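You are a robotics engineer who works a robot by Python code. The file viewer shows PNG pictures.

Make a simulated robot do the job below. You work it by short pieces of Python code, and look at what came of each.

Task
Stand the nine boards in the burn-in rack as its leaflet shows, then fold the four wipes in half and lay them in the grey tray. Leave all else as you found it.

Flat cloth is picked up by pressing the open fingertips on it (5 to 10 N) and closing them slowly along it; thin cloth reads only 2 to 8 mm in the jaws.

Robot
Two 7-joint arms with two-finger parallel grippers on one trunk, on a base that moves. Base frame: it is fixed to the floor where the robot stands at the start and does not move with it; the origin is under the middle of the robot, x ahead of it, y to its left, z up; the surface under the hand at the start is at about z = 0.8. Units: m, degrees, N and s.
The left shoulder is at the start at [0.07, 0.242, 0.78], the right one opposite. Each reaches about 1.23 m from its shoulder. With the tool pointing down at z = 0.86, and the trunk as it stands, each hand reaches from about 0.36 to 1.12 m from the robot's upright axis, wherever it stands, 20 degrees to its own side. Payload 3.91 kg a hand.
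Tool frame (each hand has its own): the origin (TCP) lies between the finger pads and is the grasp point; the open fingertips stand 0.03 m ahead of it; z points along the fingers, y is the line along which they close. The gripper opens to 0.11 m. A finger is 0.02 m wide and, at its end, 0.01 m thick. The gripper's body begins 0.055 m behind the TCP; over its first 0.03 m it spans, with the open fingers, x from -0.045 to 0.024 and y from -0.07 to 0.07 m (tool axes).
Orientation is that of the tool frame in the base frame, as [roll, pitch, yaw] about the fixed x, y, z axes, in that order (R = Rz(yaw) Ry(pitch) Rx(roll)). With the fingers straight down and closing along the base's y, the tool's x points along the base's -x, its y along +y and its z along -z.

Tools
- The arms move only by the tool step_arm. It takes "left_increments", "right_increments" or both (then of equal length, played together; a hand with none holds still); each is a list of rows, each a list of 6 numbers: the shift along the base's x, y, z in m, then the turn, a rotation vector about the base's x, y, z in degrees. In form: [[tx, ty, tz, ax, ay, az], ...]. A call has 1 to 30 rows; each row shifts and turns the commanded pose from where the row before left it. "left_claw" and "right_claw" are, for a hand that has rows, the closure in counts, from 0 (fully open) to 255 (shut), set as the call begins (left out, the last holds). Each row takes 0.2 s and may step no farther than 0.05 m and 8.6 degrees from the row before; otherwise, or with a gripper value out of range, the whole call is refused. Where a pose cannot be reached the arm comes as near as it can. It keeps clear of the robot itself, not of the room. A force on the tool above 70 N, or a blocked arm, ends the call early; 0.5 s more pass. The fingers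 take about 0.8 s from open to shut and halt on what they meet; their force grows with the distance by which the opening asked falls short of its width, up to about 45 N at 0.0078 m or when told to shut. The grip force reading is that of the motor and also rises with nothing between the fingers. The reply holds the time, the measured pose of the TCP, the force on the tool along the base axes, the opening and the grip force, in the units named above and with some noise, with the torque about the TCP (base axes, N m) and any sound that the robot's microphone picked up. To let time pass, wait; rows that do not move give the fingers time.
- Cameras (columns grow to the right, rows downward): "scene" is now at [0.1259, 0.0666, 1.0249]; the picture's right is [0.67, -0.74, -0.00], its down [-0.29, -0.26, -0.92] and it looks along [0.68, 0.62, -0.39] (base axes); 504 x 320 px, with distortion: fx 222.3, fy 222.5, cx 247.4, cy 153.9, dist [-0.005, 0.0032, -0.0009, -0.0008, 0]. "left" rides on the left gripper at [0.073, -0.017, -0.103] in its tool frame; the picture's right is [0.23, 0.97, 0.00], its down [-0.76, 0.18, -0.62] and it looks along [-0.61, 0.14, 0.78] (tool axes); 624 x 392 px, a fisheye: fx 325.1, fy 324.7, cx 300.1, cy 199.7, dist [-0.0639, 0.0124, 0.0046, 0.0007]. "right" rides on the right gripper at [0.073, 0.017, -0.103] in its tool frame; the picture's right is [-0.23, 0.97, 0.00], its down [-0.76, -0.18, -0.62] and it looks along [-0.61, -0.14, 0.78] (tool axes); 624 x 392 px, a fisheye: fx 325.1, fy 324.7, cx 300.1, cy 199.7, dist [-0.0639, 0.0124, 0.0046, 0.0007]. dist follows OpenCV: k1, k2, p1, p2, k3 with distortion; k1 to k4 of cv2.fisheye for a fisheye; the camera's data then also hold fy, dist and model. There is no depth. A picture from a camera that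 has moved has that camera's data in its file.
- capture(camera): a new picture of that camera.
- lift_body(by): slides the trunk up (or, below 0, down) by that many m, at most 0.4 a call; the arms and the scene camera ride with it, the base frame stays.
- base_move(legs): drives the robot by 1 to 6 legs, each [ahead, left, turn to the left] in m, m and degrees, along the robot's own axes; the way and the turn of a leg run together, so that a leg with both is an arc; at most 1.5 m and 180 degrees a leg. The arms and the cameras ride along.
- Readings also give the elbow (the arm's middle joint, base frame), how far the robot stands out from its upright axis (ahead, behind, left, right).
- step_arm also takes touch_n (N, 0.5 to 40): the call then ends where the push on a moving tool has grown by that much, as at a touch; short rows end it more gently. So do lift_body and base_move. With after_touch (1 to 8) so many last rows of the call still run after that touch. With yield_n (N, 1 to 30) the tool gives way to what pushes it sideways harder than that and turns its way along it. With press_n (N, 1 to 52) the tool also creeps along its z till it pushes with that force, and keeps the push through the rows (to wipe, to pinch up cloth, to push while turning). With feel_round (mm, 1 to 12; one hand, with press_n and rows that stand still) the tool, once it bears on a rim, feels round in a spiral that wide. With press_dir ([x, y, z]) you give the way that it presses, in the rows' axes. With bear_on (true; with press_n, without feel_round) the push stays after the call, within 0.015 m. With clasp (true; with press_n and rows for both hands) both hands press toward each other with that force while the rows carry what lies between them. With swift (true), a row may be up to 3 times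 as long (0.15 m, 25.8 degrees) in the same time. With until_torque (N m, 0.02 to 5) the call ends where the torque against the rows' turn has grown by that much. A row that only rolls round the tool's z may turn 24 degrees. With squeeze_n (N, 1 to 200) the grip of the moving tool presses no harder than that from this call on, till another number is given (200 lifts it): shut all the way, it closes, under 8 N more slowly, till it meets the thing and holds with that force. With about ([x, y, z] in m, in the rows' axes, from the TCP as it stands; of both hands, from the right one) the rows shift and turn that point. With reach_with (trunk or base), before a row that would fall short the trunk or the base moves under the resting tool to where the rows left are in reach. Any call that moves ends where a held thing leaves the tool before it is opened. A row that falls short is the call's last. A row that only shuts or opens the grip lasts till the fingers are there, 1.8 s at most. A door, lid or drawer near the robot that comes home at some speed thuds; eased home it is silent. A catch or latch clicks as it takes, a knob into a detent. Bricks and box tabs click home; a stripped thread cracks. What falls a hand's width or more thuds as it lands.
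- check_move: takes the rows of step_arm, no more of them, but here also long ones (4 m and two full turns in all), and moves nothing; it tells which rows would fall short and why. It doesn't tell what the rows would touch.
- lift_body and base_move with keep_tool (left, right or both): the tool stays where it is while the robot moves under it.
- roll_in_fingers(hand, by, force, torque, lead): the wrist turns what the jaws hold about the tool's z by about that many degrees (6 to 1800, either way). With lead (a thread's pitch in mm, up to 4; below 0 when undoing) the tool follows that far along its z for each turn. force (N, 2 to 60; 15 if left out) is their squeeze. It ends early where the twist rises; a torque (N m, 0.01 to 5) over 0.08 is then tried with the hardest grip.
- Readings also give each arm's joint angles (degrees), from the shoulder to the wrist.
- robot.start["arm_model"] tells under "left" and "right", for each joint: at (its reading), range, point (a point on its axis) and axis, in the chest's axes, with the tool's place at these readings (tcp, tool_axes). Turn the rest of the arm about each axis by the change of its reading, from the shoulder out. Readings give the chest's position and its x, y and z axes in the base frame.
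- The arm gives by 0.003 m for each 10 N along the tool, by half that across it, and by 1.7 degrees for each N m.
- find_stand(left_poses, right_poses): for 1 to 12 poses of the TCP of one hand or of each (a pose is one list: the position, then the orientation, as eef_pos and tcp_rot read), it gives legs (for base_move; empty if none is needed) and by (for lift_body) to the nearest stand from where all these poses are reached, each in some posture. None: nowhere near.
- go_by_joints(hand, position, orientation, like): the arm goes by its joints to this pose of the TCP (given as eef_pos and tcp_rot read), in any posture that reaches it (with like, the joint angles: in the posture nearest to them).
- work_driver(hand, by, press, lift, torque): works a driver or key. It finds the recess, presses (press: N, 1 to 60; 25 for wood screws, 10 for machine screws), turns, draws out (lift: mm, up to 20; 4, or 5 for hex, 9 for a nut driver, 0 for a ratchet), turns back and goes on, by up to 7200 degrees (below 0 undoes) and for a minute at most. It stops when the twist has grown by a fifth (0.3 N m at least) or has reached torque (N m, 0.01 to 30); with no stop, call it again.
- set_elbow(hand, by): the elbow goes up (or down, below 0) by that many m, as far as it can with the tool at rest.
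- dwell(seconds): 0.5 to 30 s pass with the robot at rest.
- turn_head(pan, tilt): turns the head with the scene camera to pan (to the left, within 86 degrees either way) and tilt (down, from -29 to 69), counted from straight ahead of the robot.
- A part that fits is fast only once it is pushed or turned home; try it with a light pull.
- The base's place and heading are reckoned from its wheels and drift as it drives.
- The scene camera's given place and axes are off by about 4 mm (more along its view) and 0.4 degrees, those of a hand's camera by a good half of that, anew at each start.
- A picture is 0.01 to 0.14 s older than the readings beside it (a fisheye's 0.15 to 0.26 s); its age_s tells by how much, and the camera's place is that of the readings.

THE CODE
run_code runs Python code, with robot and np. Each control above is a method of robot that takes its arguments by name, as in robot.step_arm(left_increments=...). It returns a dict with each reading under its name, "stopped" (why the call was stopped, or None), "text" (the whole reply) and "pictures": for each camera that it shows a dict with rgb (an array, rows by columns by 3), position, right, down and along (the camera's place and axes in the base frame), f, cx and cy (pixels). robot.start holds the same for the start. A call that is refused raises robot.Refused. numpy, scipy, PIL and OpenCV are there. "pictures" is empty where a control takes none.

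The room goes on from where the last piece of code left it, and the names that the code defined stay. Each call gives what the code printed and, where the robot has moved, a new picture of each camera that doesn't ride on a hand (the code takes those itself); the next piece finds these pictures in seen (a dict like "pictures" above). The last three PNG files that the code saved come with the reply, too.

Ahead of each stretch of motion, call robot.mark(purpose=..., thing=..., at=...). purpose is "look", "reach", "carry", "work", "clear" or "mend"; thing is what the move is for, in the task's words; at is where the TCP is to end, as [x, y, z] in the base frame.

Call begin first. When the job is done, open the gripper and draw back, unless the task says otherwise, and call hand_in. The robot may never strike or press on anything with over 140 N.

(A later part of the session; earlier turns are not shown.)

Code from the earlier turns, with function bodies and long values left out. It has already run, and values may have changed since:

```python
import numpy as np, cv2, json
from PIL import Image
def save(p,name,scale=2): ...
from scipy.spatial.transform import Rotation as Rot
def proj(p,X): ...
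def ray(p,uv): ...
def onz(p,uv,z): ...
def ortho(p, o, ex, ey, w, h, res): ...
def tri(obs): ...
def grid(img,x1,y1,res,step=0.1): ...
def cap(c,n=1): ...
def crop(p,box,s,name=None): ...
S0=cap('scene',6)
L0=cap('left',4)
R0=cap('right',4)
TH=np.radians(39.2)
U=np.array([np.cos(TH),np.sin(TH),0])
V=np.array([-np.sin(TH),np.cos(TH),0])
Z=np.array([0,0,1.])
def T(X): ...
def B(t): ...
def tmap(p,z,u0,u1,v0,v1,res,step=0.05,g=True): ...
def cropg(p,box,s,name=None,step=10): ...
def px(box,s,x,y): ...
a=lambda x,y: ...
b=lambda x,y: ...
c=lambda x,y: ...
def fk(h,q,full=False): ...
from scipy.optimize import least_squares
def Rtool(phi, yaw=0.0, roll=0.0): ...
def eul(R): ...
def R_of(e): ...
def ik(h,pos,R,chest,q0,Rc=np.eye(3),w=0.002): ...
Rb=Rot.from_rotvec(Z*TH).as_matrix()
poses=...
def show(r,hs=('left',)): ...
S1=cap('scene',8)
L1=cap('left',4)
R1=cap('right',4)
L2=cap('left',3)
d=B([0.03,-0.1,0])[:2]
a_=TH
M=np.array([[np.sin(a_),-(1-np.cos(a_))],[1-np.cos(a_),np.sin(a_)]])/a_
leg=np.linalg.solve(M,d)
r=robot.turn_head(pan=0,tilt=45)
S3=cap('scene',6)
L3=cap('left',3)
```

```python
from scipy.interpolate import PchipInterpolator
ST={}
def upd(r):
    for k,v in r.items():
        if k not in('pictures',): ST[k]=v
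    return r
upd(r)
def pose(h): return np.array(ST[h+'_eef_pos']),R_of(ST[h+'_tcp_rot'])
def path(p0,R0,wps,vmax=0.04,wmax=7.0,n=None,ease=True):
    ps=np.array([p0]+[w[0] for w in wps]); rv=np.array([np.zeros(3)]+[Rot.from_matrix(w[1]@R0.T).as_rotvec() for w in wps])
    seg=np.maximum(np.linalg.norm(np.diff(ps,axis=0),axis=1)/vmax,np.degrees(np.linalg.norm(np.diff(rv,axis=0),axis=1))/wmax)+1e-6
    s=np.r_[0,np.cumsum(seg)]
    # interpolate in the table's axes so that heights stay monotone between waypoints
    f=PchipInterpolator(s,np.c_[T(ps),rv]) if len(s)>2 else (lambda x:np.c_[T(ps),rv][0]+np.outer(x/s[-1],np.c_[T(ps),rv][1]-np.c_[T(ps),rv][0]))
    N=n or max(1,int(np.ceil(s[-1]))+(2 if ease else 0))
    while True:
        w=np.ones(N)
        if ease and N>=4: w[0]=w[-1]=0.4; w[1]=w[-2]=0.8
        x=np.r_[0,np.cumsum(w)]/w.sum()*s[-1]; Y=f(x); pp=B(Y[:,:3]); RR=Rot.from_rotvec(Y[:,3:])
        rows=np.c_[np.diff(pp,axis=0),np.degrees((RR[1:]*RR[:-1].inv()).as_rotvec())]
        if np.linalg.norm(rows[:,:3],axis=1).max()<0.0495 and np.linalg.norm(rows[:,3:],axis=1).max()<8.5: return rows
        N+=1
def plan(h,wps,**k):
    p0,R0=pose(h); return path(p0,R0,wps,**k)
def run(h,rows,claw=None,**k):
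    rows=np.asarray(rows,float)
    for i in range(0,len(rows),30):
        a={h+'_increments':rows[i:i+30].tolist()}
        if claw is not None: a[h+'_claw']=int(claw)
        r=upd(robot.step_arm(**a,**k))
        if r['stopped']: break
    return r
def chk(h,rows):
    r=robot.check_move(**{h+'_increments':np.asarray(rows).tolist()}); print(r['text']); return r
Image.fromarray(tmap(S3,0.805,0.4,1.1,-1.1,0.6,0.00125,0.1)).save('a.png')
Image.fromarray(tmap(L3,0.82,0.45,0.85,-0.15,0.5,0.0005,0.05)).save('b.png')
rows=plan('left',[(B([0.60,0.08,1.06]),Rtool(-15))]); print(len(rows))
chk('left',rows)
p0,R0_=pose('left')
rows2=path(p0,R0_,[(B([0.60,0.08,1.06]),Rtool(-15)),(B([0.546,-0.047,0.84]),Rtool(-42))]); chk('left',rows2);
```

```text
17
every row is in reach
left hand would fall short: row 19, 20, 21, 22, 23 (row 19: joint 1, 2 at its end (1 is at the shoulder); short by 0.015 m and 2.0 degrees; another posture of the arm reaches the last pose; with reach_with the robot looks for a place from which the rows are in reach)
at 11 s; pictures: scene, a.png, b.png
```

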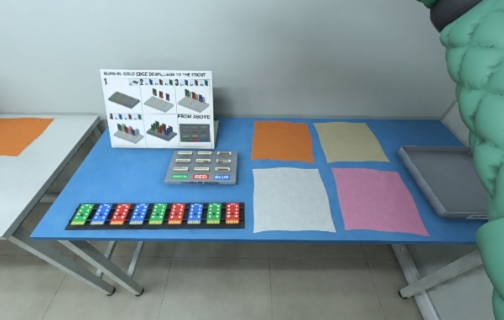

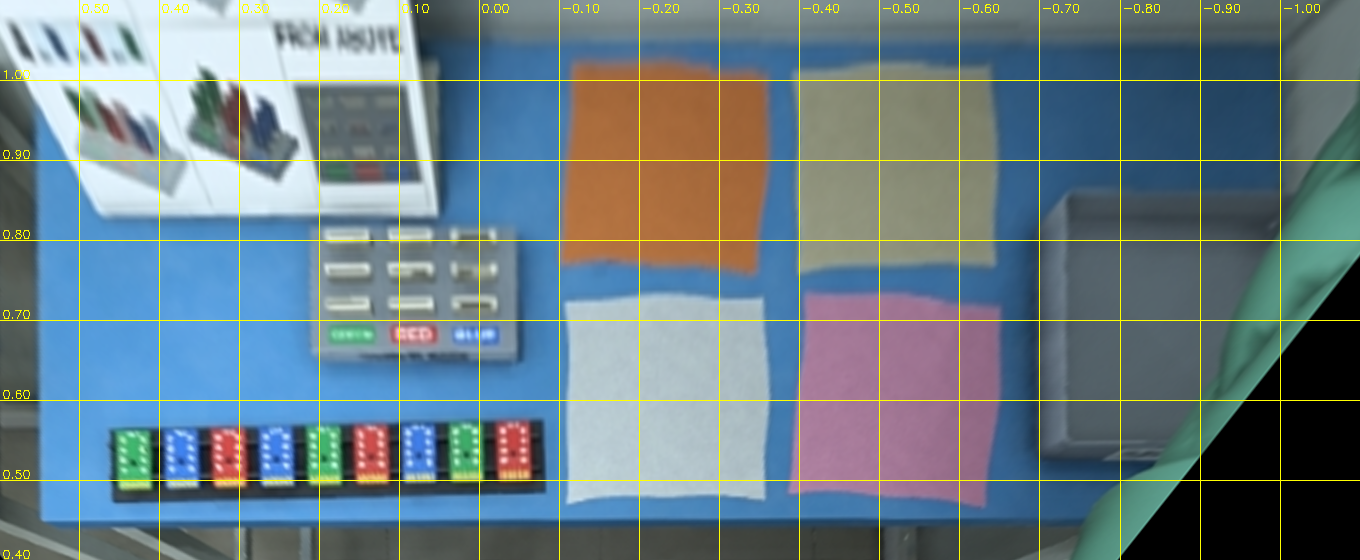

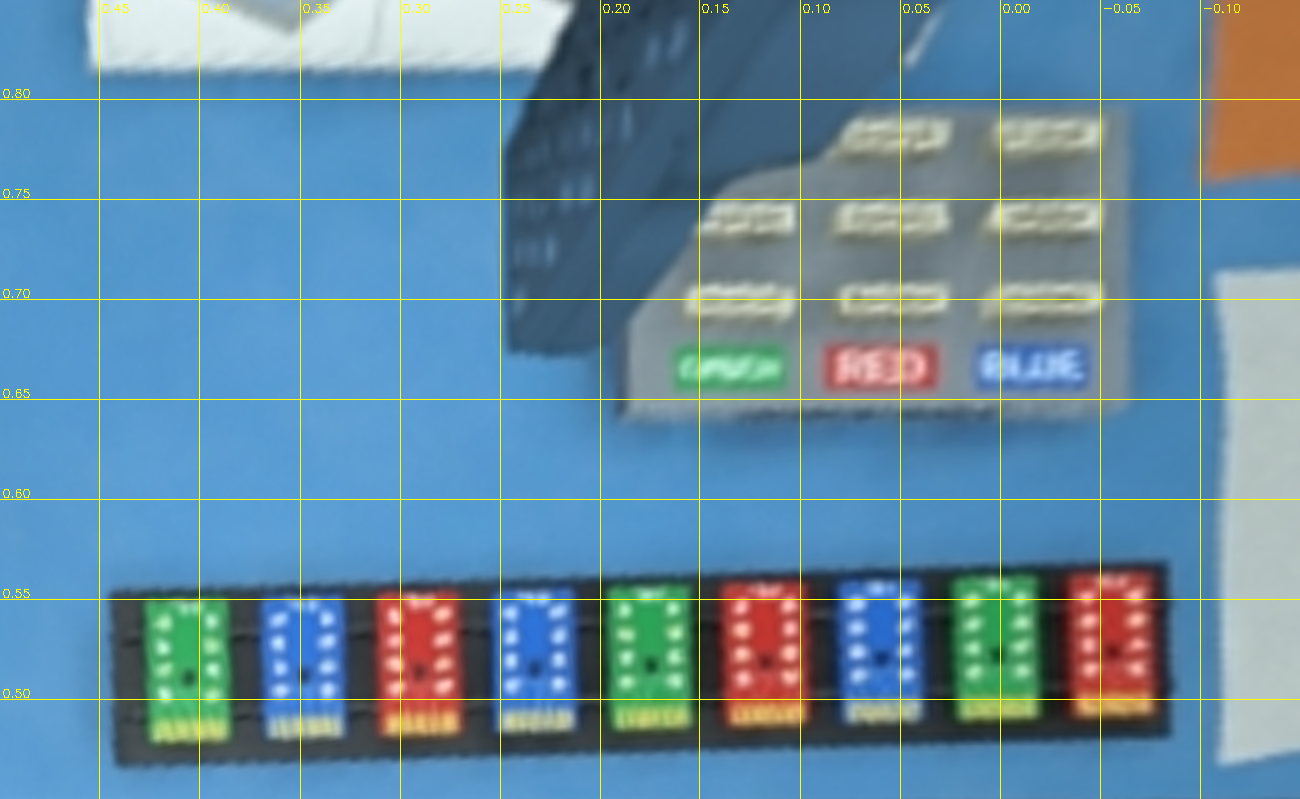

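```python
def chest(): return np.array(ST['chest position']), np.array(ST['chest axes']).T
ch,Rc=chest()
print(T(Rc@fk('left',ST['left_joint angles'])[0]+ch),T(ST['left_eef_pos']))
q=np.array([75,35,-95,105,110,-90,72.])
for t,phi in [([0.546,-0.047,0.84],-42),([0.59,0.09,1.04],-15),([0.74,0.0,0.90],48)]:
    q,e,el=ik('left',B(t),Rtool(phi),ch,q,Rc); print(t,q.round(),round(e,3),T(el).round(2))
    if phi==-15: qlook=q.copy()
q0=np.array(ST['left_joint angles'])
for s in np.linspace(0,1,7):
    p,Rt,pp,_=fk('left',q0+(qlook-q0)*s,True); print(T(Rc@p+ch).round(2),T(Rc@pp[3]+ch).round(2),T(Rc@pp[5]+ch).round(2))
```

```text
[0.4048 0.4763 1.4103] [0.4111 0.4811 1.4049]
[0.546, -0.047, 0.84] [  76.   34. -101.  111.  113.  -87.   73.] 0.0 [0.55 0.42 1.11]
[0.59, 0.09, 1.04] [  98.   52. -100.  126.  106.  -88.   72.] 0.0 [0.46 0.55 1.28]
[0.74, 0.0, 0.9] [ 64.  42. -86. 124.  19. -82.  84.] 0.0 [0.48 0.49 1.05]
[0.4  0.48 1.41] [-0.07  0.59  1.49] [0.4  0.48 1.6 ]
[0.44 0.49 1.31] [-0.03  0.65  1.39] [0.44 0.53 1.5 ]
[0.49 0.45 1.22] [0.04 0.68 1.29] [0.5  0.51 1.4 ]
[0.54 0.37 1.15] [0.14 0.69 1.23] [0.57 0.44 1.32]
[0.58 0.27 1.1 ] [0.25 0.67 1.21] [0.62 0.33 1.28]
[0.59 0.17 1.07] [0.36 0.62 1.23] [0.65 0.21 1.25]
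[0.59 0.09 1.04] [0.46 0.55 1.28] [0.64 0.09 1.22]
at 11 s; pictures: none, as the robot has not moved
```

```python
LOG=[]
def shot(tag,h='left',n=3):
    p=cap(h,n); p['tag']=tag; p['tcp']=np.array(ST[h+'_eef_pos']); p['R']=R_of(ST[h+'_tcp_rot']); LOG.append(p); return p
robot.mark(purpose='reach',thing='red board',at=B([0.546,-0.055,0.84]).tolist())
r=upd(robot.go_by_joints(hand='left',position=B([0.59,0.09,1.04]).tolist(),orientation=eul(Rtool(-15)).tolist(),like=qlook.tolist())); show(r)
A1=shot('look1',n=5); save(A1,'a.png')
Image.fromarray(tmap(A1,0.82,0.45,0.85,-0.15,0.5,0.0005,0.05)).save('b.png')
```

```text
stopped: None t 16.7
left T [0.5902 0.0899 1.0404] rot [180.0, -15.1, -140.8] F [-0.1 -0.1 -0.5] M [0.03 0.02 0.  ] w 0.1104 gf 0.1 q [96.5, 52.4, -97.6, 126.8, 105.6, -90.0, 73.0] el [0.45 0.55 1.26]
at 17 s; pictures: scene, a.png, b.png
```

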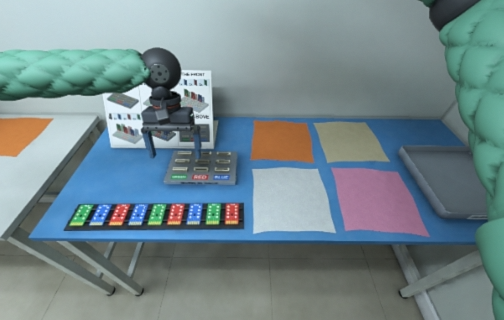

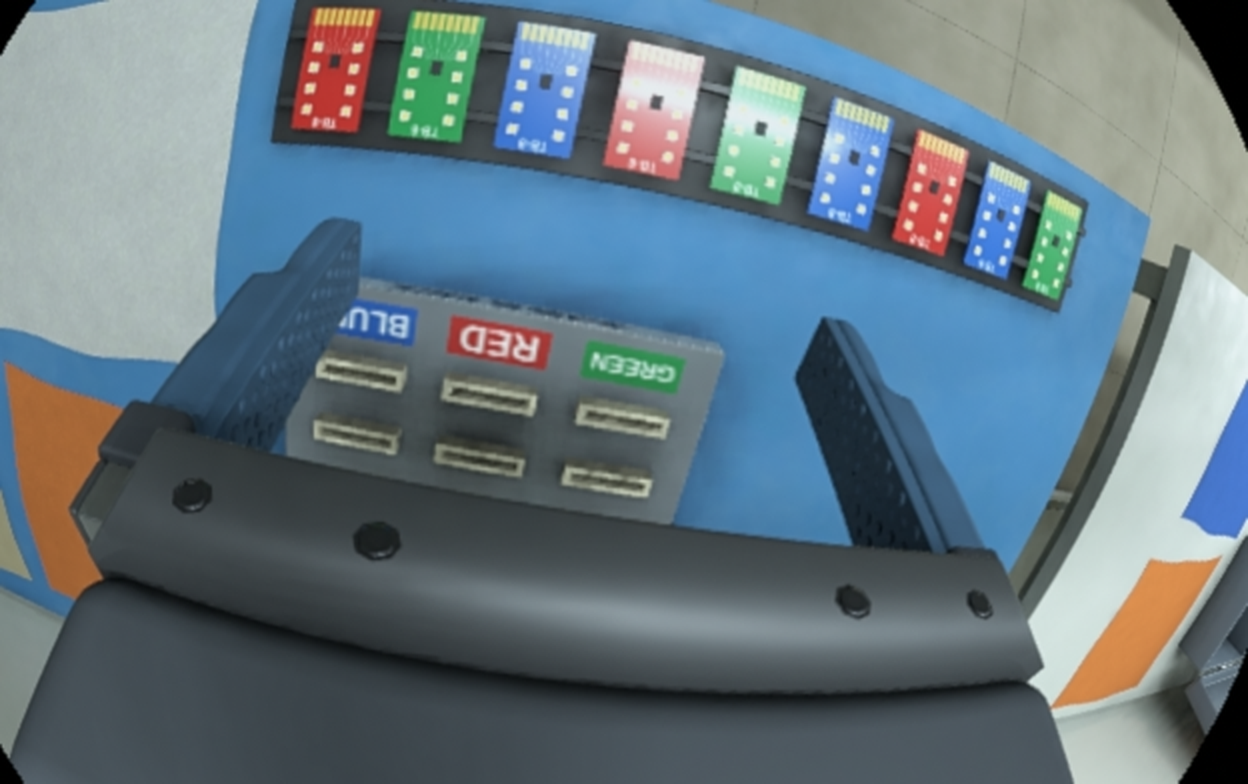

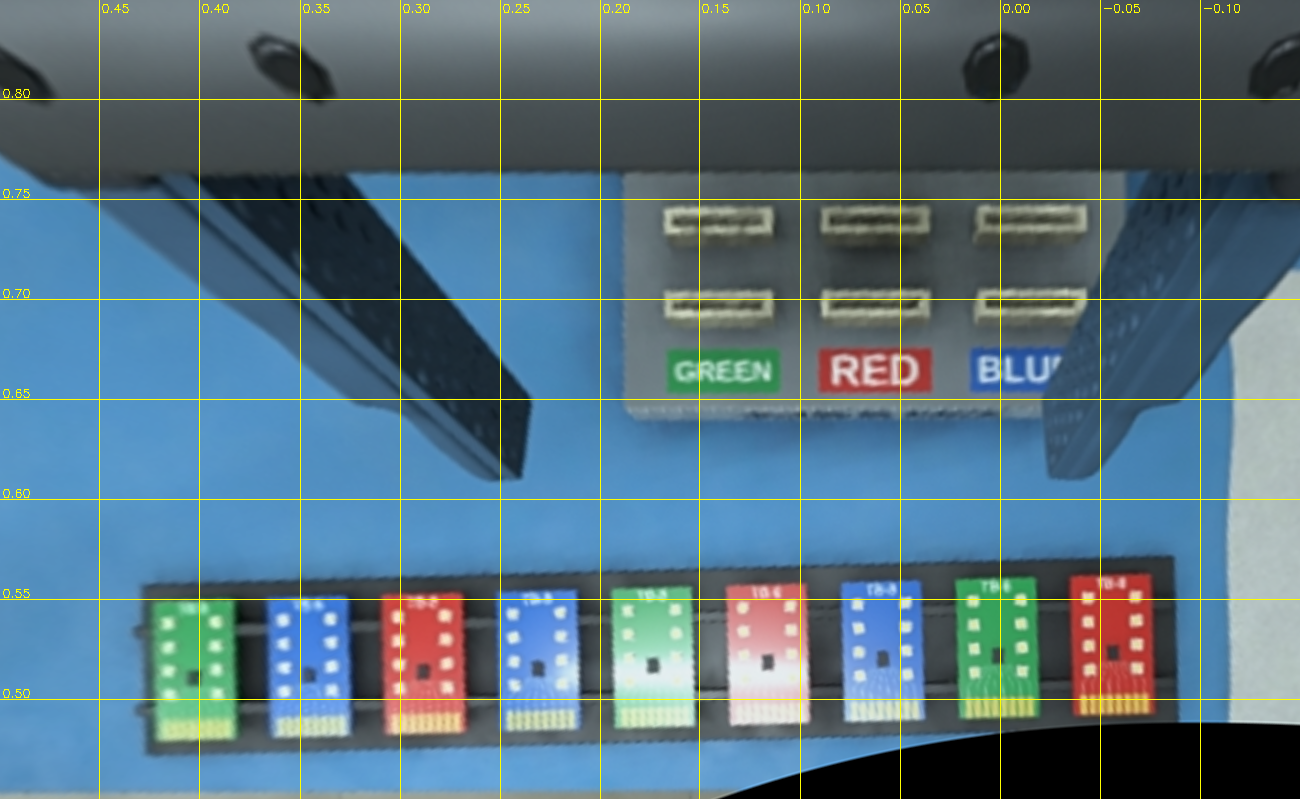

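```python
PH=-42.
def tcp_from_tip(F,R): return F-0.03*R[:,2]
Rp=Rtool(PH,1.6)
F=B([0.526,-0.056,0.855])
rows=plan('left',[(tcp_from_tip(F,Rp),Rp)]); print(len(rows))
r=run('left',rows,claw=142); show(r)
A2=shot('prepick1',n=5); save(A2,'a.png')
Image.fromarray(tmap(A2,0.82,0.46,0.60,-0.13,0.12,0.0002,0.01)).save('b.png')
```

```text
8
stopped: None t 18.8
left T [ 0.5453 -0.0564  0.8773] rot [180.0, -42.1, -139.3] F [ 0.5 -0.  -0.3] M [ 0.01 -0.01  0.01] w 0.0486 gf 0.0 q [80.9, 33.9, -102.7, 113.6, 116.9, -84.8, 76.4] el [0.56 0.42 1.15]
  | left joints allow a turn about the tool's z of: [250.0, -120.0]
at 19 s; pictures: scene, a.png, b.png
```

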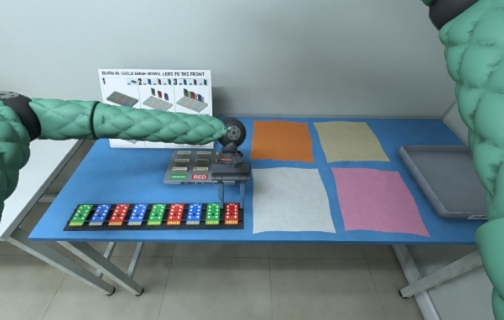

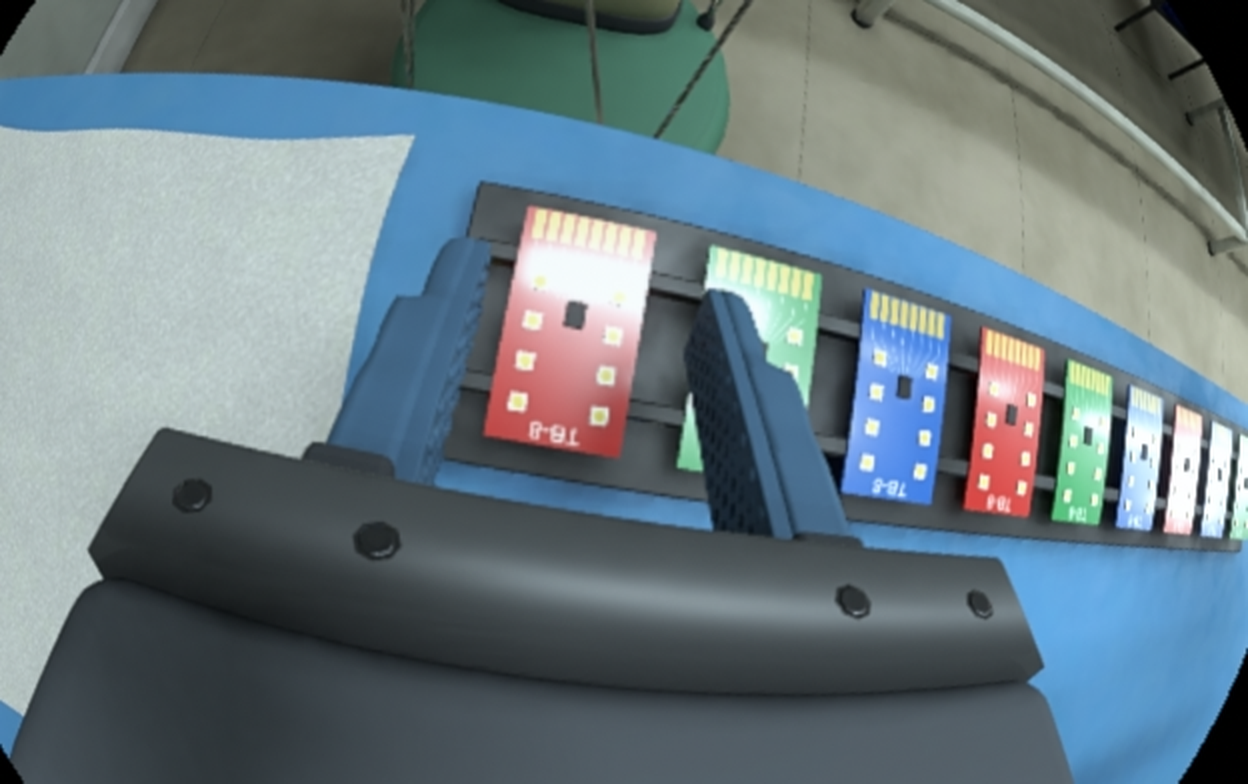

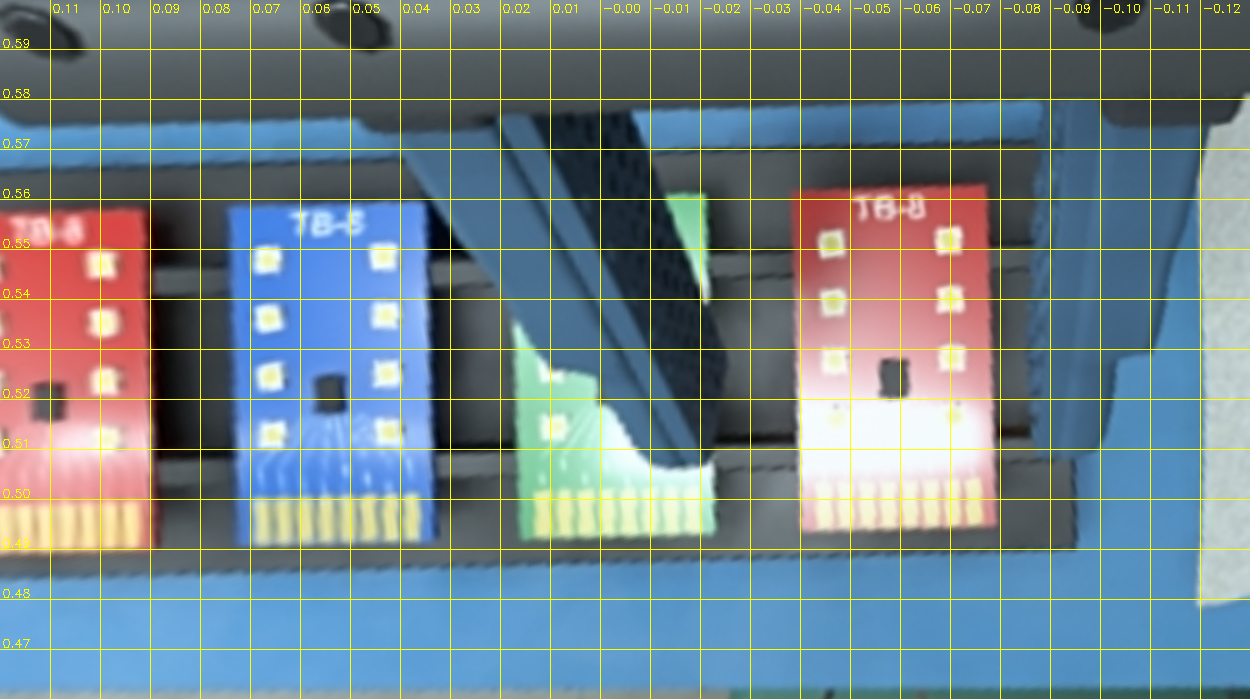

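```python
for p,tag,pos,rot in [(L0,'L0',robot.start['left_eef_pos'],robot.start['left_tcp_rot']),(L1,'L1',[0.3867,0.5758,1.1551],[-179.7,-0.1,180.0]),(L2,'L2',B([0.6634,0.2014,1.4057]),[-179.8,-0.2,180.0]),(L3,'L3',B([0.4111,0.4811,1.4049]),[-179.9,-0.1,-140.2])]:
    p['tag']=tag;p['tcp']=np.array(pos);p['R']=R_of(rot)
def camR(p): return np.stack([p['right'],p['down'],p['along']],1)
for p in [L0,L1,L2,L3,A1,A2]:
    print(p['tag'],p['R'].T@(p['position']-p['tcp']),Rot.from_matrix(p['R'].T@camR(p)).as_rotvec(degrees=True))
C0=np.mean([p['R'].T@(p['position']-p['tcp']) for p in [L0,L1,L2,L3,A1,A2]],0)
RC0=Rot.from_matrix([p['R'].T@camR(p) for p in [L0,L1,L2,L3,A1,A2]]).mean().as_matrix()
cropg(A2,(200,90,400,200),7,'a.png')
cropg(A1,(140,95,460,200),4,'b.png')
```

```text
L0 [ 0.0721 -0.0168 -0.1011] [-32.5743 -25.7413  73.8181]
L1 [ 0.0726 -0.0176 -0.1022] [-32.6314 -25.719   73.8408]
L2 [ 0.0725 -0.0158 -0.1017] [-32.472 -25.844  73.834]
L3 [ 0.0728 -0.0189 -0.1039] [-32.4697 -25.7939  73.7902]
look1 [ 0.0729 -0.0166 -0.1014] [-32.4684 -25.8555  73.6723]
prepick1 [ 0.0722 -0.0165 -0.1026] [-32.5724 -25.8253  73.6729]
at 19 s; pictures: a.png, b.png
```

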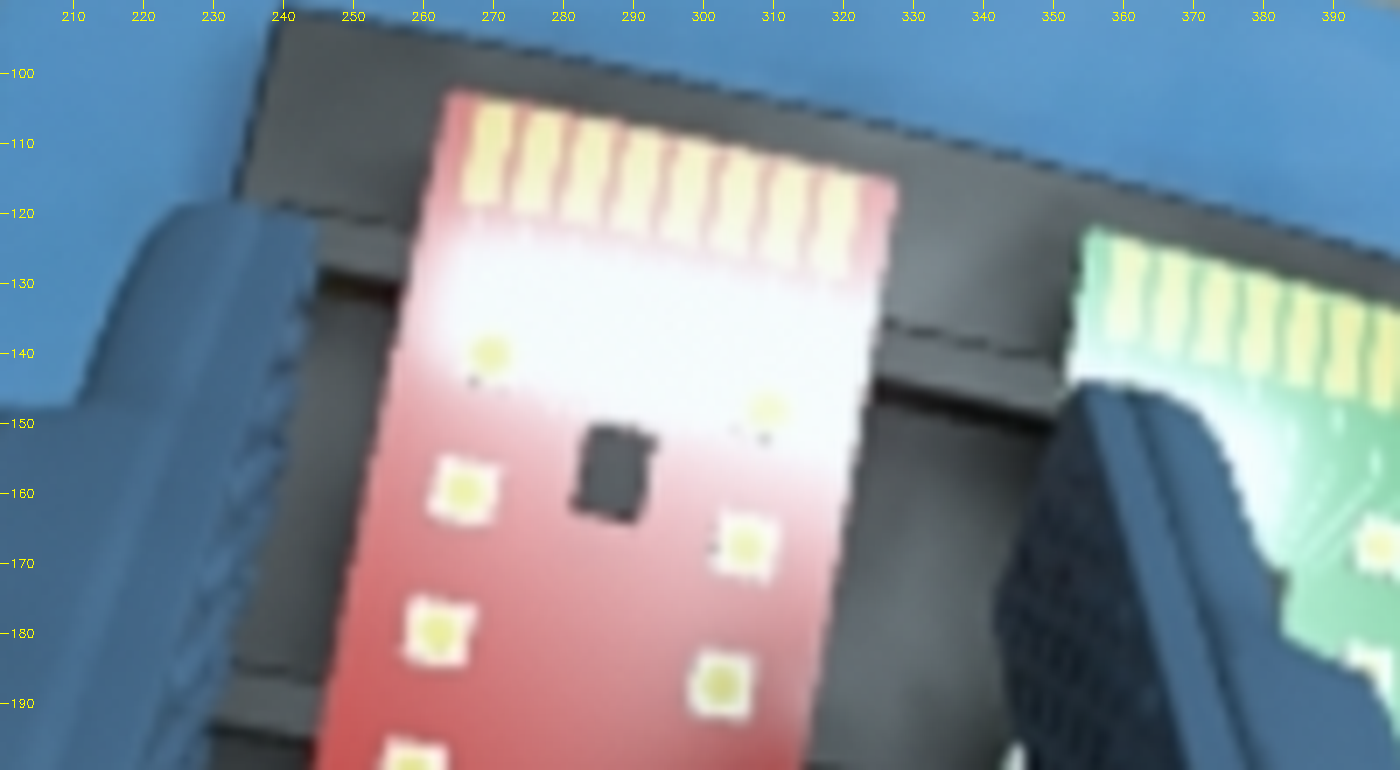

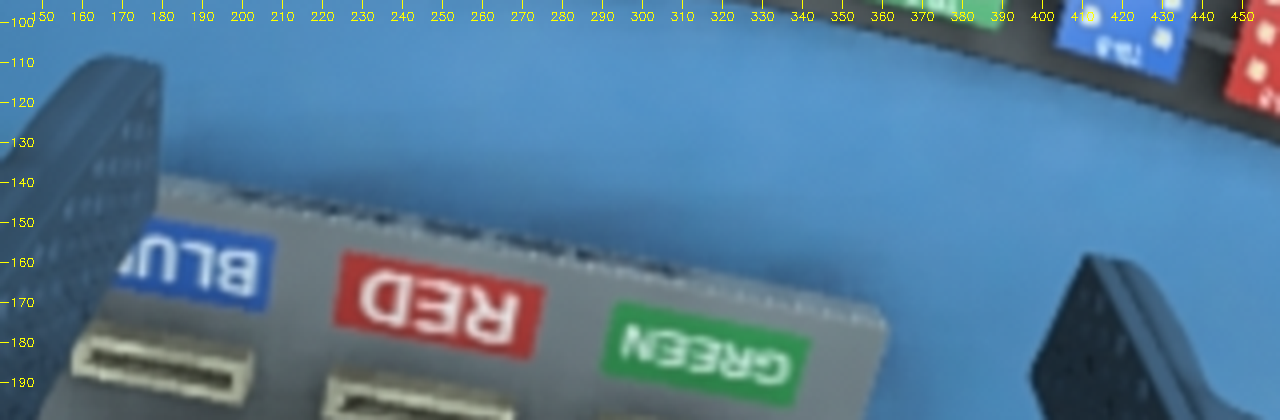

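```python
rs=[robot.capture(camera='left') for i in range(6)]
print(rs[0].keys())
for q_ in rs: print(q_.get('time'),q_.get('left_eef_pos'),q_.get('left_tcp_rot'),q_['pictures']['left']['position'],q_['pictures']['left']['along'])
print(A2['position'],A2['along'])
```

```text
dict_keys(['stopped', 'text', 'taken', 'pictures'])
None None None [0.4805 0.2983 1.0019] [-0.1482  0.0605 -0.9871]
None None None [0.4805 0.2983 1.0019] [-0.1482  0.0605 -0.9871]
None None None [0.4805 0.2983 1.0019] [-0.1482  0.0605 -0.9871]
None None None [0.4805 0.2983 1.0019] [-0.1482  0.0605 -0.9871]
None None None [0.4805 0.2983 1.0019] [-0.1482  0.0605 -0.9871]
None None None [0.4805 0.2983 1.0019] [-0.1482  0.0605 -0.9871]
[0.4805 0.2983 1.0019] [-0.1482  0.0605 -0.9871]
at 19 s; pictures: none, as the robot has not moved
```

```python
CAL=np.zeros(6)   # camera-frame rotation (deg) and shift (mm)
def corr(p,c=None):
    c=CAL if c is None else c
    Rc_=camR(p); u_,_,vt=np.linalg.svd(Rc_); Rc_=u_@vt
    R2=Rc_@Rot.from_rotvec(np.radians(c[:3])).as_matrix(); q=dict(p)
    q['position']=np.array(p['position'])+Rc_@(c[3:6]/1000); q['right'],q['down'],q['along']=R2.T; return q
def board_pts(b,z,ab):  # b=(u,v,yaw deg) of the board's middle; ab=(along, left) in m
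    c,s=np.cos(np.radians(b[2])),np.sin(np.radians(b[2])); ab=np.asarray(ab,float).reshape(-1,2)
    return B(np.c_[b[0]+c*ab[:,0]-s*ab[:,1],b[1]+s*ab[:,0]+c*ab[:,1],np.full(len(ab),z)])
LED=np.array([[-0.0118+0.012*i,s*0.012] for i in range(4) for s in(1,-1)]); CHIP=np.array([[-0.0042,0]])
def match(p,X,ex,ey,tpl,res,rng,chan):
    h,w=tpl.shape; W=w*res+2*rng; H=h*res+2*rng; nW=int(round(W/res)); nH=int(round(H/res))
    o=X-ex*(nW-1)*res/2-ey*(nH-1)*res/2
    uv=proj(p,np.array([o,o+ex*W,o+ey*H,o+ex*W+ey*H]))
    if uv.min()<0 or uv[:,0].max()>623 or uv[:,1].max()>391: return None
    im=ortho(p,o,ex,ey,(nW+.5)*res,(nH+.5)*res,res).astype(np.float32); g=chan(im)
    m=cv2.matchTemplate(g,tpl.astype(np.float32),cv2.TM_CCOEFF_NORMED); j,i=np.unravel_index(m.argmax(),m.shape)
    if i in(0,m.shape[1]-1) or j in(0,m.shape[0]-1): return None
    di=0.5*(m[j,i-1]-m[j,i+1])/(m[j,i-1]-2*m[j,i]+m[j,i+1]); dj=0.5*(m[j-1,i]-m[j+1,i])/(m[j-1,i]-2*m[j,i]+m[j+1,i])
    Y=o+ex*(i+di+(w-1)/2)*res+ey*(j+dj+(h-1)/2)*res
    return proj(p,Y),m[j,i],Y
def box_tpl(W,H,boxes,res,blur):
    xs=(np.arange(int(W/res)|1)-(int(W/res)|1)//2)*res; ys=(np.arange(int(H/res)|1)-(int(H/res)|1)//2)*res
    t=np.zeros((len(ys),len(xs)),np.float32)
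    for w,h,val in boxes: t[np.ix_(abs(ys)<=h/2,abs(xs)<=w/2)]=val
    return cv2.GaussianBlur(t,(0,0),blur/res)
RES=0.0002
tL=box_tpl(0.009,0.009,[(0.005,0.005,1)],RES,0.0006); tC=box_tpl(0.0105,0.012,[(0.006,0.0075,-1)],RES,0.0006)
tS=box_tpl(0.06,0.018,[(0.051,0.0125,1),(0.042,0.0045,0)],RES,0.0007)
white=lambda im:im.min(2); bright=lambda im:im.max(2); lum=lambda im:im[...,0]*.5+im[...,1]*.5
BD=np.array([[0.5275-0.0016*i,-0.057+0.0575*i,1.6] for i in range(9)]); ZB=0.818
RK=dict(u=0.686,v=0.0635,yaw=0.3,z=0.838,du=0.039,dv=0.074)
def sock(rk,row,col):  # row 0 front; col -1 blue, 0 red, 1 green
    return board_pts((rk['u'],rk['v'],rk['yaw']),rk['z'],[row*rk['du'],col*rk['dv']])[0]
def feats(p,off=np.zeros(3),boards=range(9),socks=True,rng=0.004):
    q=corr(p); out=[]
    for i in boards:
        for k,ab in enumerate(np.r_[LED,CHIP]):
            X=board_pts(BD[i],ZB,ab)[0]+off
            m=match(q,X,-V,-U,tL if k<8 else tC,RES,rng,white if k<8 else bright)
            if m and m[1]>0.8: out.append(('b',i,k,m[0],m[1]))
    if socks:
        for row in range(3):
            for col in(-1,0,1):
                m=match(q,sock(RK,row,col)+off,-V,-U,tS,RES,0.007,lum)
                if m and m[1]>0.55: out.append(('s',row,col,m[0],m[1]))
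    return out
def draw(p,fs,s=2):
    im=np.array(Image.fromarray(p['rgb']).resize((p['rgb'].shape[1]*s,p['rgb'].shape[0]*s),Image.LANCZOS))
    for f in fs: cv2.circle(im,tuple(((f[3]+.5)*s*16-8).astype(int)),24,(255,0,255),-1,shift=4)
    return im
old=B([0,0.007,0])
OBS=[(L0,feats(L0,old),1),(L1,feats(L1,old),1),(L2,feats(L2,old),1),(L3,feats(L3),0),(A1,feats(A1),0),(A2,feats(A2,boards=range(5)),0)]
for p,fs,g in OBS: print(p['tag'],sum(f[0]=='b' for f in fs),[(f[1],f[2],round(float(f[4]),2)) for f in fs if f[0]=='s'])
Image.fromarray(draw(L0,OBS[0][1])).save('a.png');Image.fromarray(draw(A1,OBS[4][1])).save('b.png');Image.fromarray(draw(A2,OBS[5][1])).save('c.png')
```

```text
L0 0 [(0, 0, 0.92), (0, 1, 0.92), (1, 0, 0.95), (1, 1, 0.9), (2, 1, 0.92)]
L1 0 [(0, 0, 0.94), (0, 1, 0.95), (1, -1, 0.91), (1, 0, 0.94), (1, 1, 0.95), (2, -1, 0.88), (2, 0, 0.94), (2, 1, 0.95)]
L2 0 [(0, 0, 0.91), (0, 1, 0.94), (1, 0, 0.91), (1, 1, 0.92), (2, 0, 0.88), (2, 1, 0.91)]
L3 81 [(0, -1, 0.8), (0, 0, 0.85), (0, 1, 0.8), (1, -1, 0.75), (1, 0, 0.8)]
look1 73 [(0, -1, 0.92), (0, 0, 0.91), (0, 1, 0.9), (1, -1, 0.91), (1, 0, 0.95), (1, 1, 0.9)]
prepick1 27 []
at 19 s; pictures: a.png, b.png, c.png
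```

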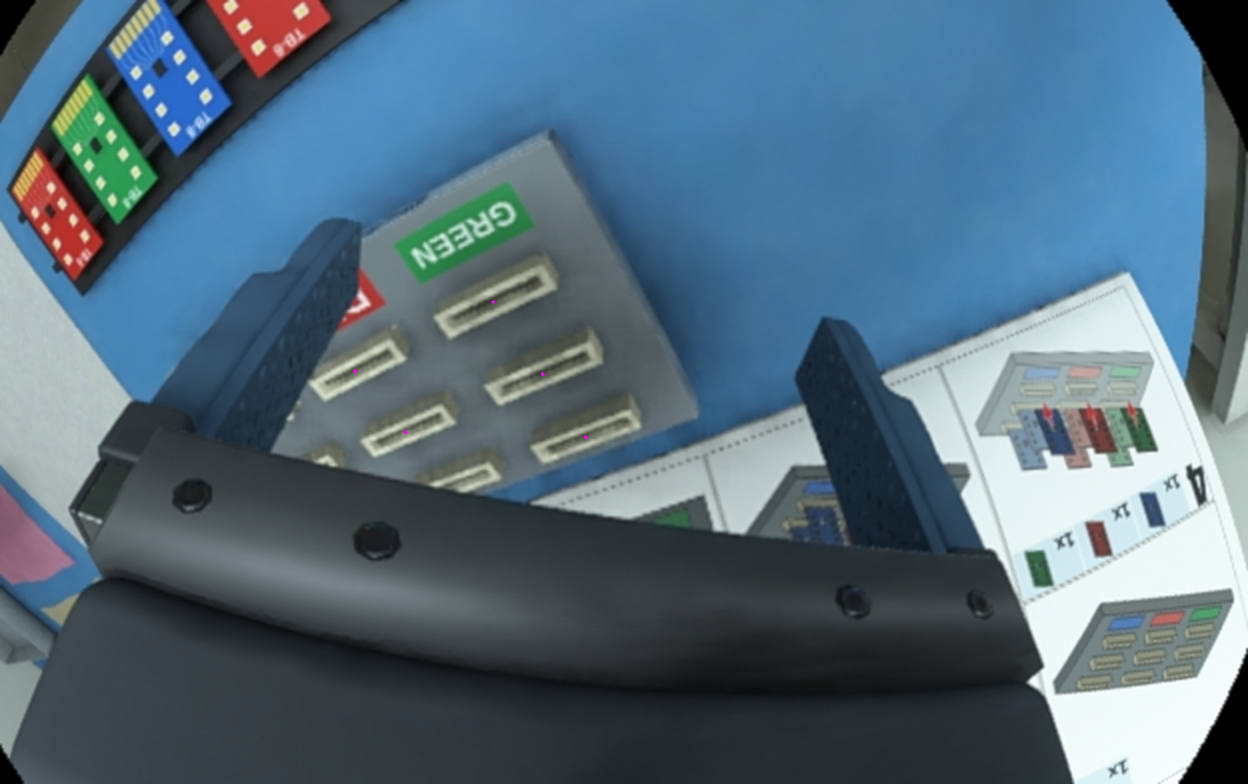

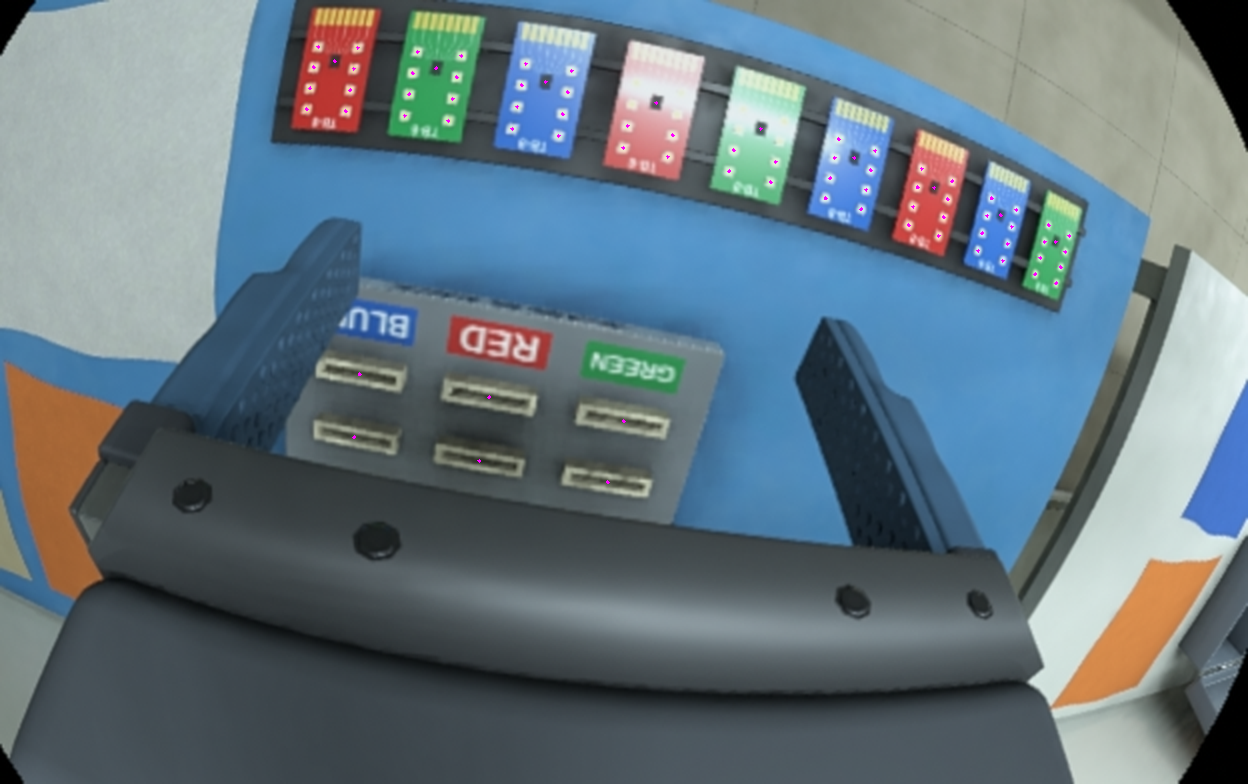

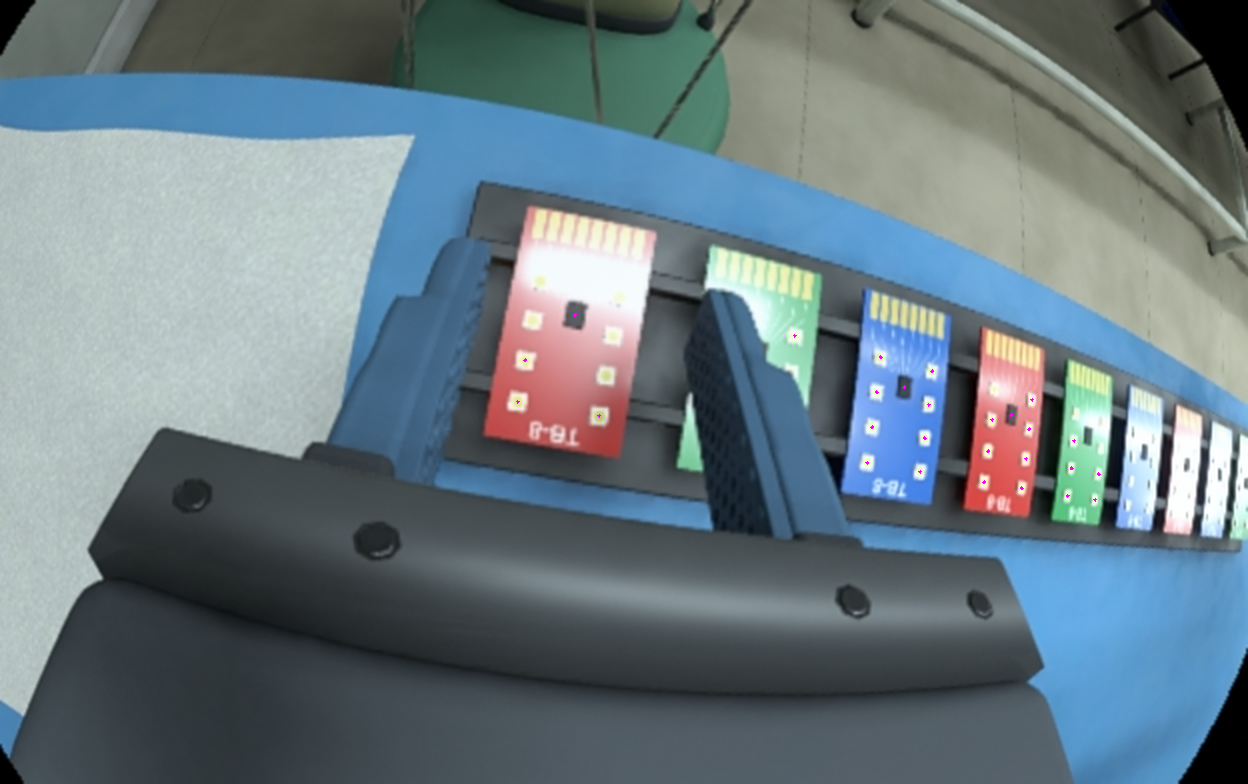

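```python
TIPS=[([0.01,-0.0552,0.03],[179.8,110.3]),([0.01,0.0552,0.03],[411.3,158.0]),([0.01,-0.0243,0.03],[244.5,120.8]),([0.01,0.0243,0.03],[354.3,144.5]),([-0.01,0.0243,0.03],[341.5,177]),([-0.01,0.0552,0.03],[397,188.5])]
def toolcam(c=None):
    p=dict(A2); p['position']=C0; p['right'],p['down'],p['along']=RC0.T; return corr(p,c)
for X,uv in TIPS: print(proj(toolcam(),X)-uv)
def unpack(x):
    rk=dict(zip(['u','v','yaw','z','du','dv'],x[6:12])); return x[:6],rk,x[12:39].reshape(9,3),x[39],x[40:44],x[44:47],x[47:50],x[50:].reshape(-1,6)
def bres(x,parts=False):
    c,rk,bd,zb,md,od,tp,pe=unpack(x); out=[]
    ab=np.r_[[[-0.0118+md[0]*i,s*md[1]] for i in range(4) for s in(1,-1)],[[md[2],0]]]
    PB=np.array([board_pts(bd[i],zb,ab) for i in range(9)])
    for (p,fs,g),e in zip(OBS,pe):
        X=np.array([PB[f[1],f[2]] if f[0]=='b' else sock(rk,f[1],f[2]) for f in fs])
        if g: X=(X-B([.6,.1,0]))@Rot.from_rotvec(Z*np.radians(od[2])).as_matrix().T+B([.6+od[0],.1+od[1],0])
        out.append(((proj(corr(p,c+e),X)-np.array([f[3] for f in fs]))/np.array([[0.3 if f[0]=='b' else 0.4] for f in fs])).ravel())
    if parts: return out
    tc=toolcam(c)
    out.append(np.concatenate([proj(tc,np.array(X)+[tp[0]*np.sign(X[0]),tp[1]*np.sign(X[1]),tp[2]])-uv for X,uv in TIPS])/1.0)
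    out+= [c[:3]/0.25,c[3:]/2.0,(pe[:,:3]/0.06).ravel(),(pe[:,3:]/0.5).ravel(),tp/0.001,[md[3]],(bd[:,2]-1.6)/3]
    return np.concatenate(out)
def BA():
    global CAL,RK,BD,ZB,LED,CHIP,OD,PE
    x0=np.r_[CAL,[RK[k] for k in ['u','v','yaw','z','du','dv']],BD.ravel(),ZB,0.012,0.012,-0.0042,0,0,0.007,0,0,0,0,np.zeros(6*len(OBS))]
    s=least_squares(bres,x0,loss='soft_l1',x_scale='jac')
    CAL,RK,BD,ZB,md,OD,tp,PE=unpack(s.x); sd=np.sqrt(np.diag(np.linalg.inv(s.jac.T@s.jac)))
    LED=np.array([[-0.0118+md[0]*i,q*md[1]] for i in range(4) for q in(1,-1)]); CHIP=np.array([[md[2],0]])
    print('CAL',CAL,sd[:6]); print('RK',{k:round(float(v),4) for k,v in RK.items()},sd[6:12]); print(BD,'ZB',ZB,sd[39],'md',md,'od',OD,'tp',tp); print(PE.round(2))
    print([round(float(np.sqrt(np.mean(o**2))),2) for o in bres(s.x,True)])
BA()
old=B([OD[0],OD[1],0])
OBS=[(L0,feats(L0,old),1),(L1,feats(L1,old),1),(L2,feats(L2,old),1),(L3,feats(L3),0),(A1,feats(A1),0),(A2,feats(A2,boards=range(5)),0)]
print([len(o[1]) for o in OBS])
BA()
Image.fromarray(tmap(corr(A2,CAL+PE[5]),ZB,0.46,0.60,-0.13,0.12,0.0002,0.01)).save('b.png')
```

```text
[ 7.2767 -1.874 ]
[ 2.3663 -2.7153]
[ 7.8624 -1.8309]
[ 1.8485 -3.8617]
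[ 2.0266 -1.9867]
[ 1.6949 -1.6768]
CAL [ 0.0337  0.0266  0.0481  2.1537 -0.8563 -0.4874] [0.114  0.0817 0.115  0.2929 0.6145 1.2141]
RK {'u': 0.6903, 'v': 0.0644, 'yaw': 0.2992, 'z': 0.8344, 'du': 0.0401, 'dv': 0.0752} [0.0009 0.0007 0.2232 0.0016 0.0002 0.0003]
[[ 0.5257 -0.056   1.5744]
 [ 0.5242  0.0019  1.3737]
 [ 0.5226  0.06    1.4769]
 [ 0.521   0.118   1.5613]
 [ 0.5193  0.176   1.5631]
 [ 0.5179  0.234   1.6236]
 [ 0.5163  0.292   1.7088]
 [ 0.5147  0.35    1.3842]
 [ 0.5131  0.4081  1.3355]] ZB 0.8168438129745034 0.0013374201089208105 md [ 0.012   0.012  -0.0036 -0.    ] od [ 0.0012  0.0022 -0.028 ] tp [-0.0002  0.0014  0.0001]
[[ 0.01 -0.01  0.01 -0.13 -0.13  0.05]
 [ 0.02  0.01  0.    0.03 -0.16  0.02]
 [-0.03  0.02  0.    0.1   0.16  0.08]
 [ 0.02 -0.01  0.01  0.1  -0.05 -0.17]
 [-0.   -0.04 -0.02 -0.5  -0.1   0.39]
 [-0.01  0.02  0.    0.38  0.08 -0.67]]
[0.25, 0.25, 0.13, 0.36, 0.31, 0.38]
[33, 31, 29, 88, 79, 29]
CAL [ 0.0518  0.0449  0.0467  2.1026 -0.8186 -0.359 ] [0.0964 0.0759 0.1104 0.2808 0.6004 1.1681]
RK {'u': 0.69, 'v': 0.0646, 'yaw': 0.2237, 'z': 0.8344, 'du': 0.04, 'dv': 0.0752} [0.0008 0.0007 0.1731 0.0014 0.0002 0.0002]
[[ 0.5257 -0.0559  1.5623]
 [ 0.5242  0.002   1.452 ]
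 [ 0.5226  0.0601  1.5191]
 [ 0.5209  0.1181  1.5802]
 [ 0.5193  0.1761  1.5598]
 [ 0.5178  0.234   1.626 ]
 [ 0.5162  0.292   1.7169]
 [ 0.5146  0.3501  1.3832]
 [ 0.513   0.4081  1.3426]] ZB 0.816729982968822 0.0012613989271121316 md [ 0.012   0.012  -0.0036  0.    ] od [0.0014 0.002  0.0646] tp [-0.0002  0.0014  0.0001]
[[-0.   -0.    0.01 -0.08 -0.15  0.09]
 [ 0.02  0.01 -0.   -0.02 -0.11 -0.05]
 [-0.04  0.01  0.01  0.1   0.19  0.06]
 [ 0.02 -0.01  0.01  0.06 -0.04 -0.16]
 [ 0.   -0.04 -0.02 -0.48 -0.14  0.49]
 [-0.01  0.03 -0.    0.44  0.09 -0.6 ]]
[0.19, 0.24, 0.21, 0.37, 0.32, 0.46]
at 19 s; pictures: b.png
```

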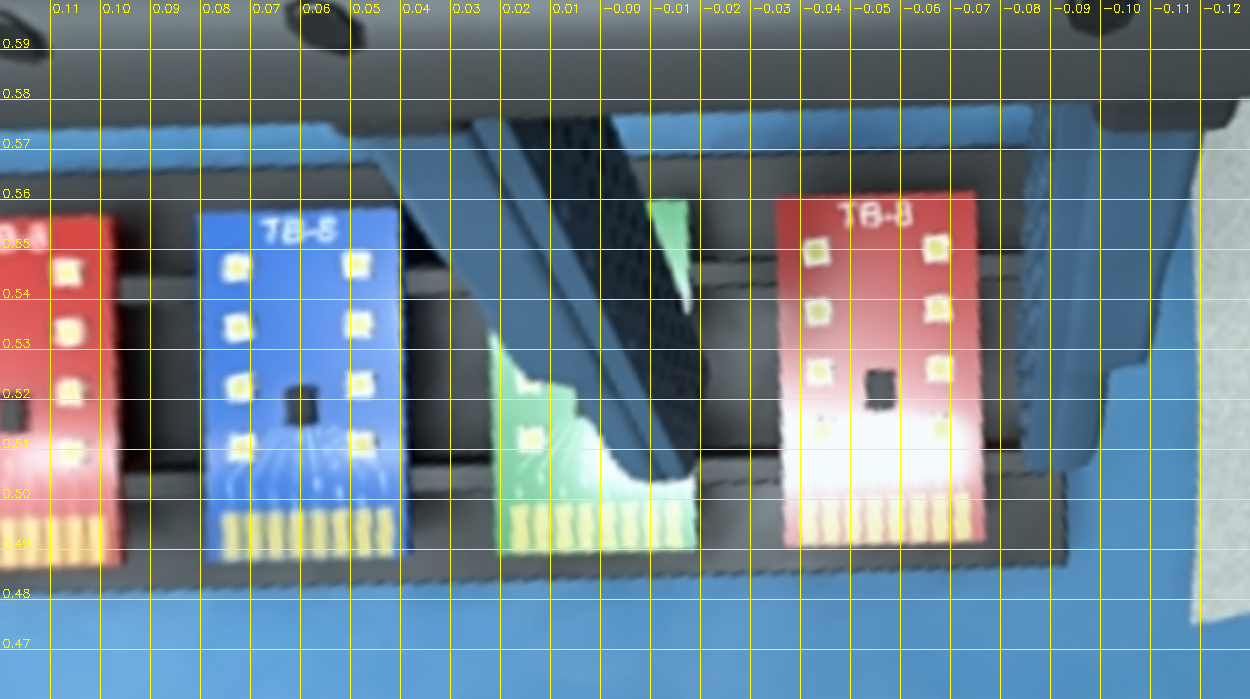

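```python
CMD={'left':(B([0.5459,-0.0553,0.8769]),Rtool(PH,1.6)),'right':pose('right')}
def adv(h,rows):
    p,R=CMD[h]
    for w in rows: p=p+w[:3]; R=Rot.from_rotvec(np.radians(w[3:])).as_matrix()@R
    CMD[h]=(p,R)
def plan(h,wps,**k): return path(*CMD[h],wps,**k)
def run(h,rows,claw=None,**k):
    rows=np.asarray(rows,float)
    for i in range(0,len(rows),30):
        a={h+'_increments':rows[i:i+30].tolist()}
        if claw is not None: a[h+'_claw']=int(claw)
        r=upd(robot.step_arm(**a,**k))
        if r['stopped'] or 'press_n' in k: CMD[h]=pose(h)
        else: adv(h,rows[i:i+30])
        if r['stopped']: break
    return r
def err(h): 
    p,R=pose(h); return (T(p-CMD[h][0])*1000).round(1),T(Rot.from_matrix(R@CMD[h][1].T).as_rotvec(degrees=True)).round(2)
def grasp_pose(i,dz=0.):
    R=Rtool(PH,1.55); F=board_pts(BD[i],ZB-0.004+dz,[-0.003,0])[0]; return tcp_from_tip(F,R),R
r=run('left',plan('left',[grasp_pose(0,0.012)],vmax=0.02)); 
r=run('left',plan('left',[grasp_pose(0)],vmax=0.005),touch_n=4); show(r); print(err('left'))
A3=shot('pre0'); save(A3,'a.png')
```

```text
stopped: None t 21.1
left T [ 0.5439 -0.0553  0.8343] rot [-180.0, -42.0, -139.2] F [ 0.2  0.5 -0.3] M [-0.01 -0.02  0.03] w 0.0486 gf 0.1 q [78.0, 33.4, -104.0, 111.9, 113.9, -83.4, 75.0] el [0.55 0.41 1.12]
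  | left joints allow a turn about the tool's z of: [250.0, -120.0]
(array([ 1.1,  0.2, -0.7]), array([-0.  ,  0.  ,  0.05]))
at 21 s; pictures: scene, a.png
```

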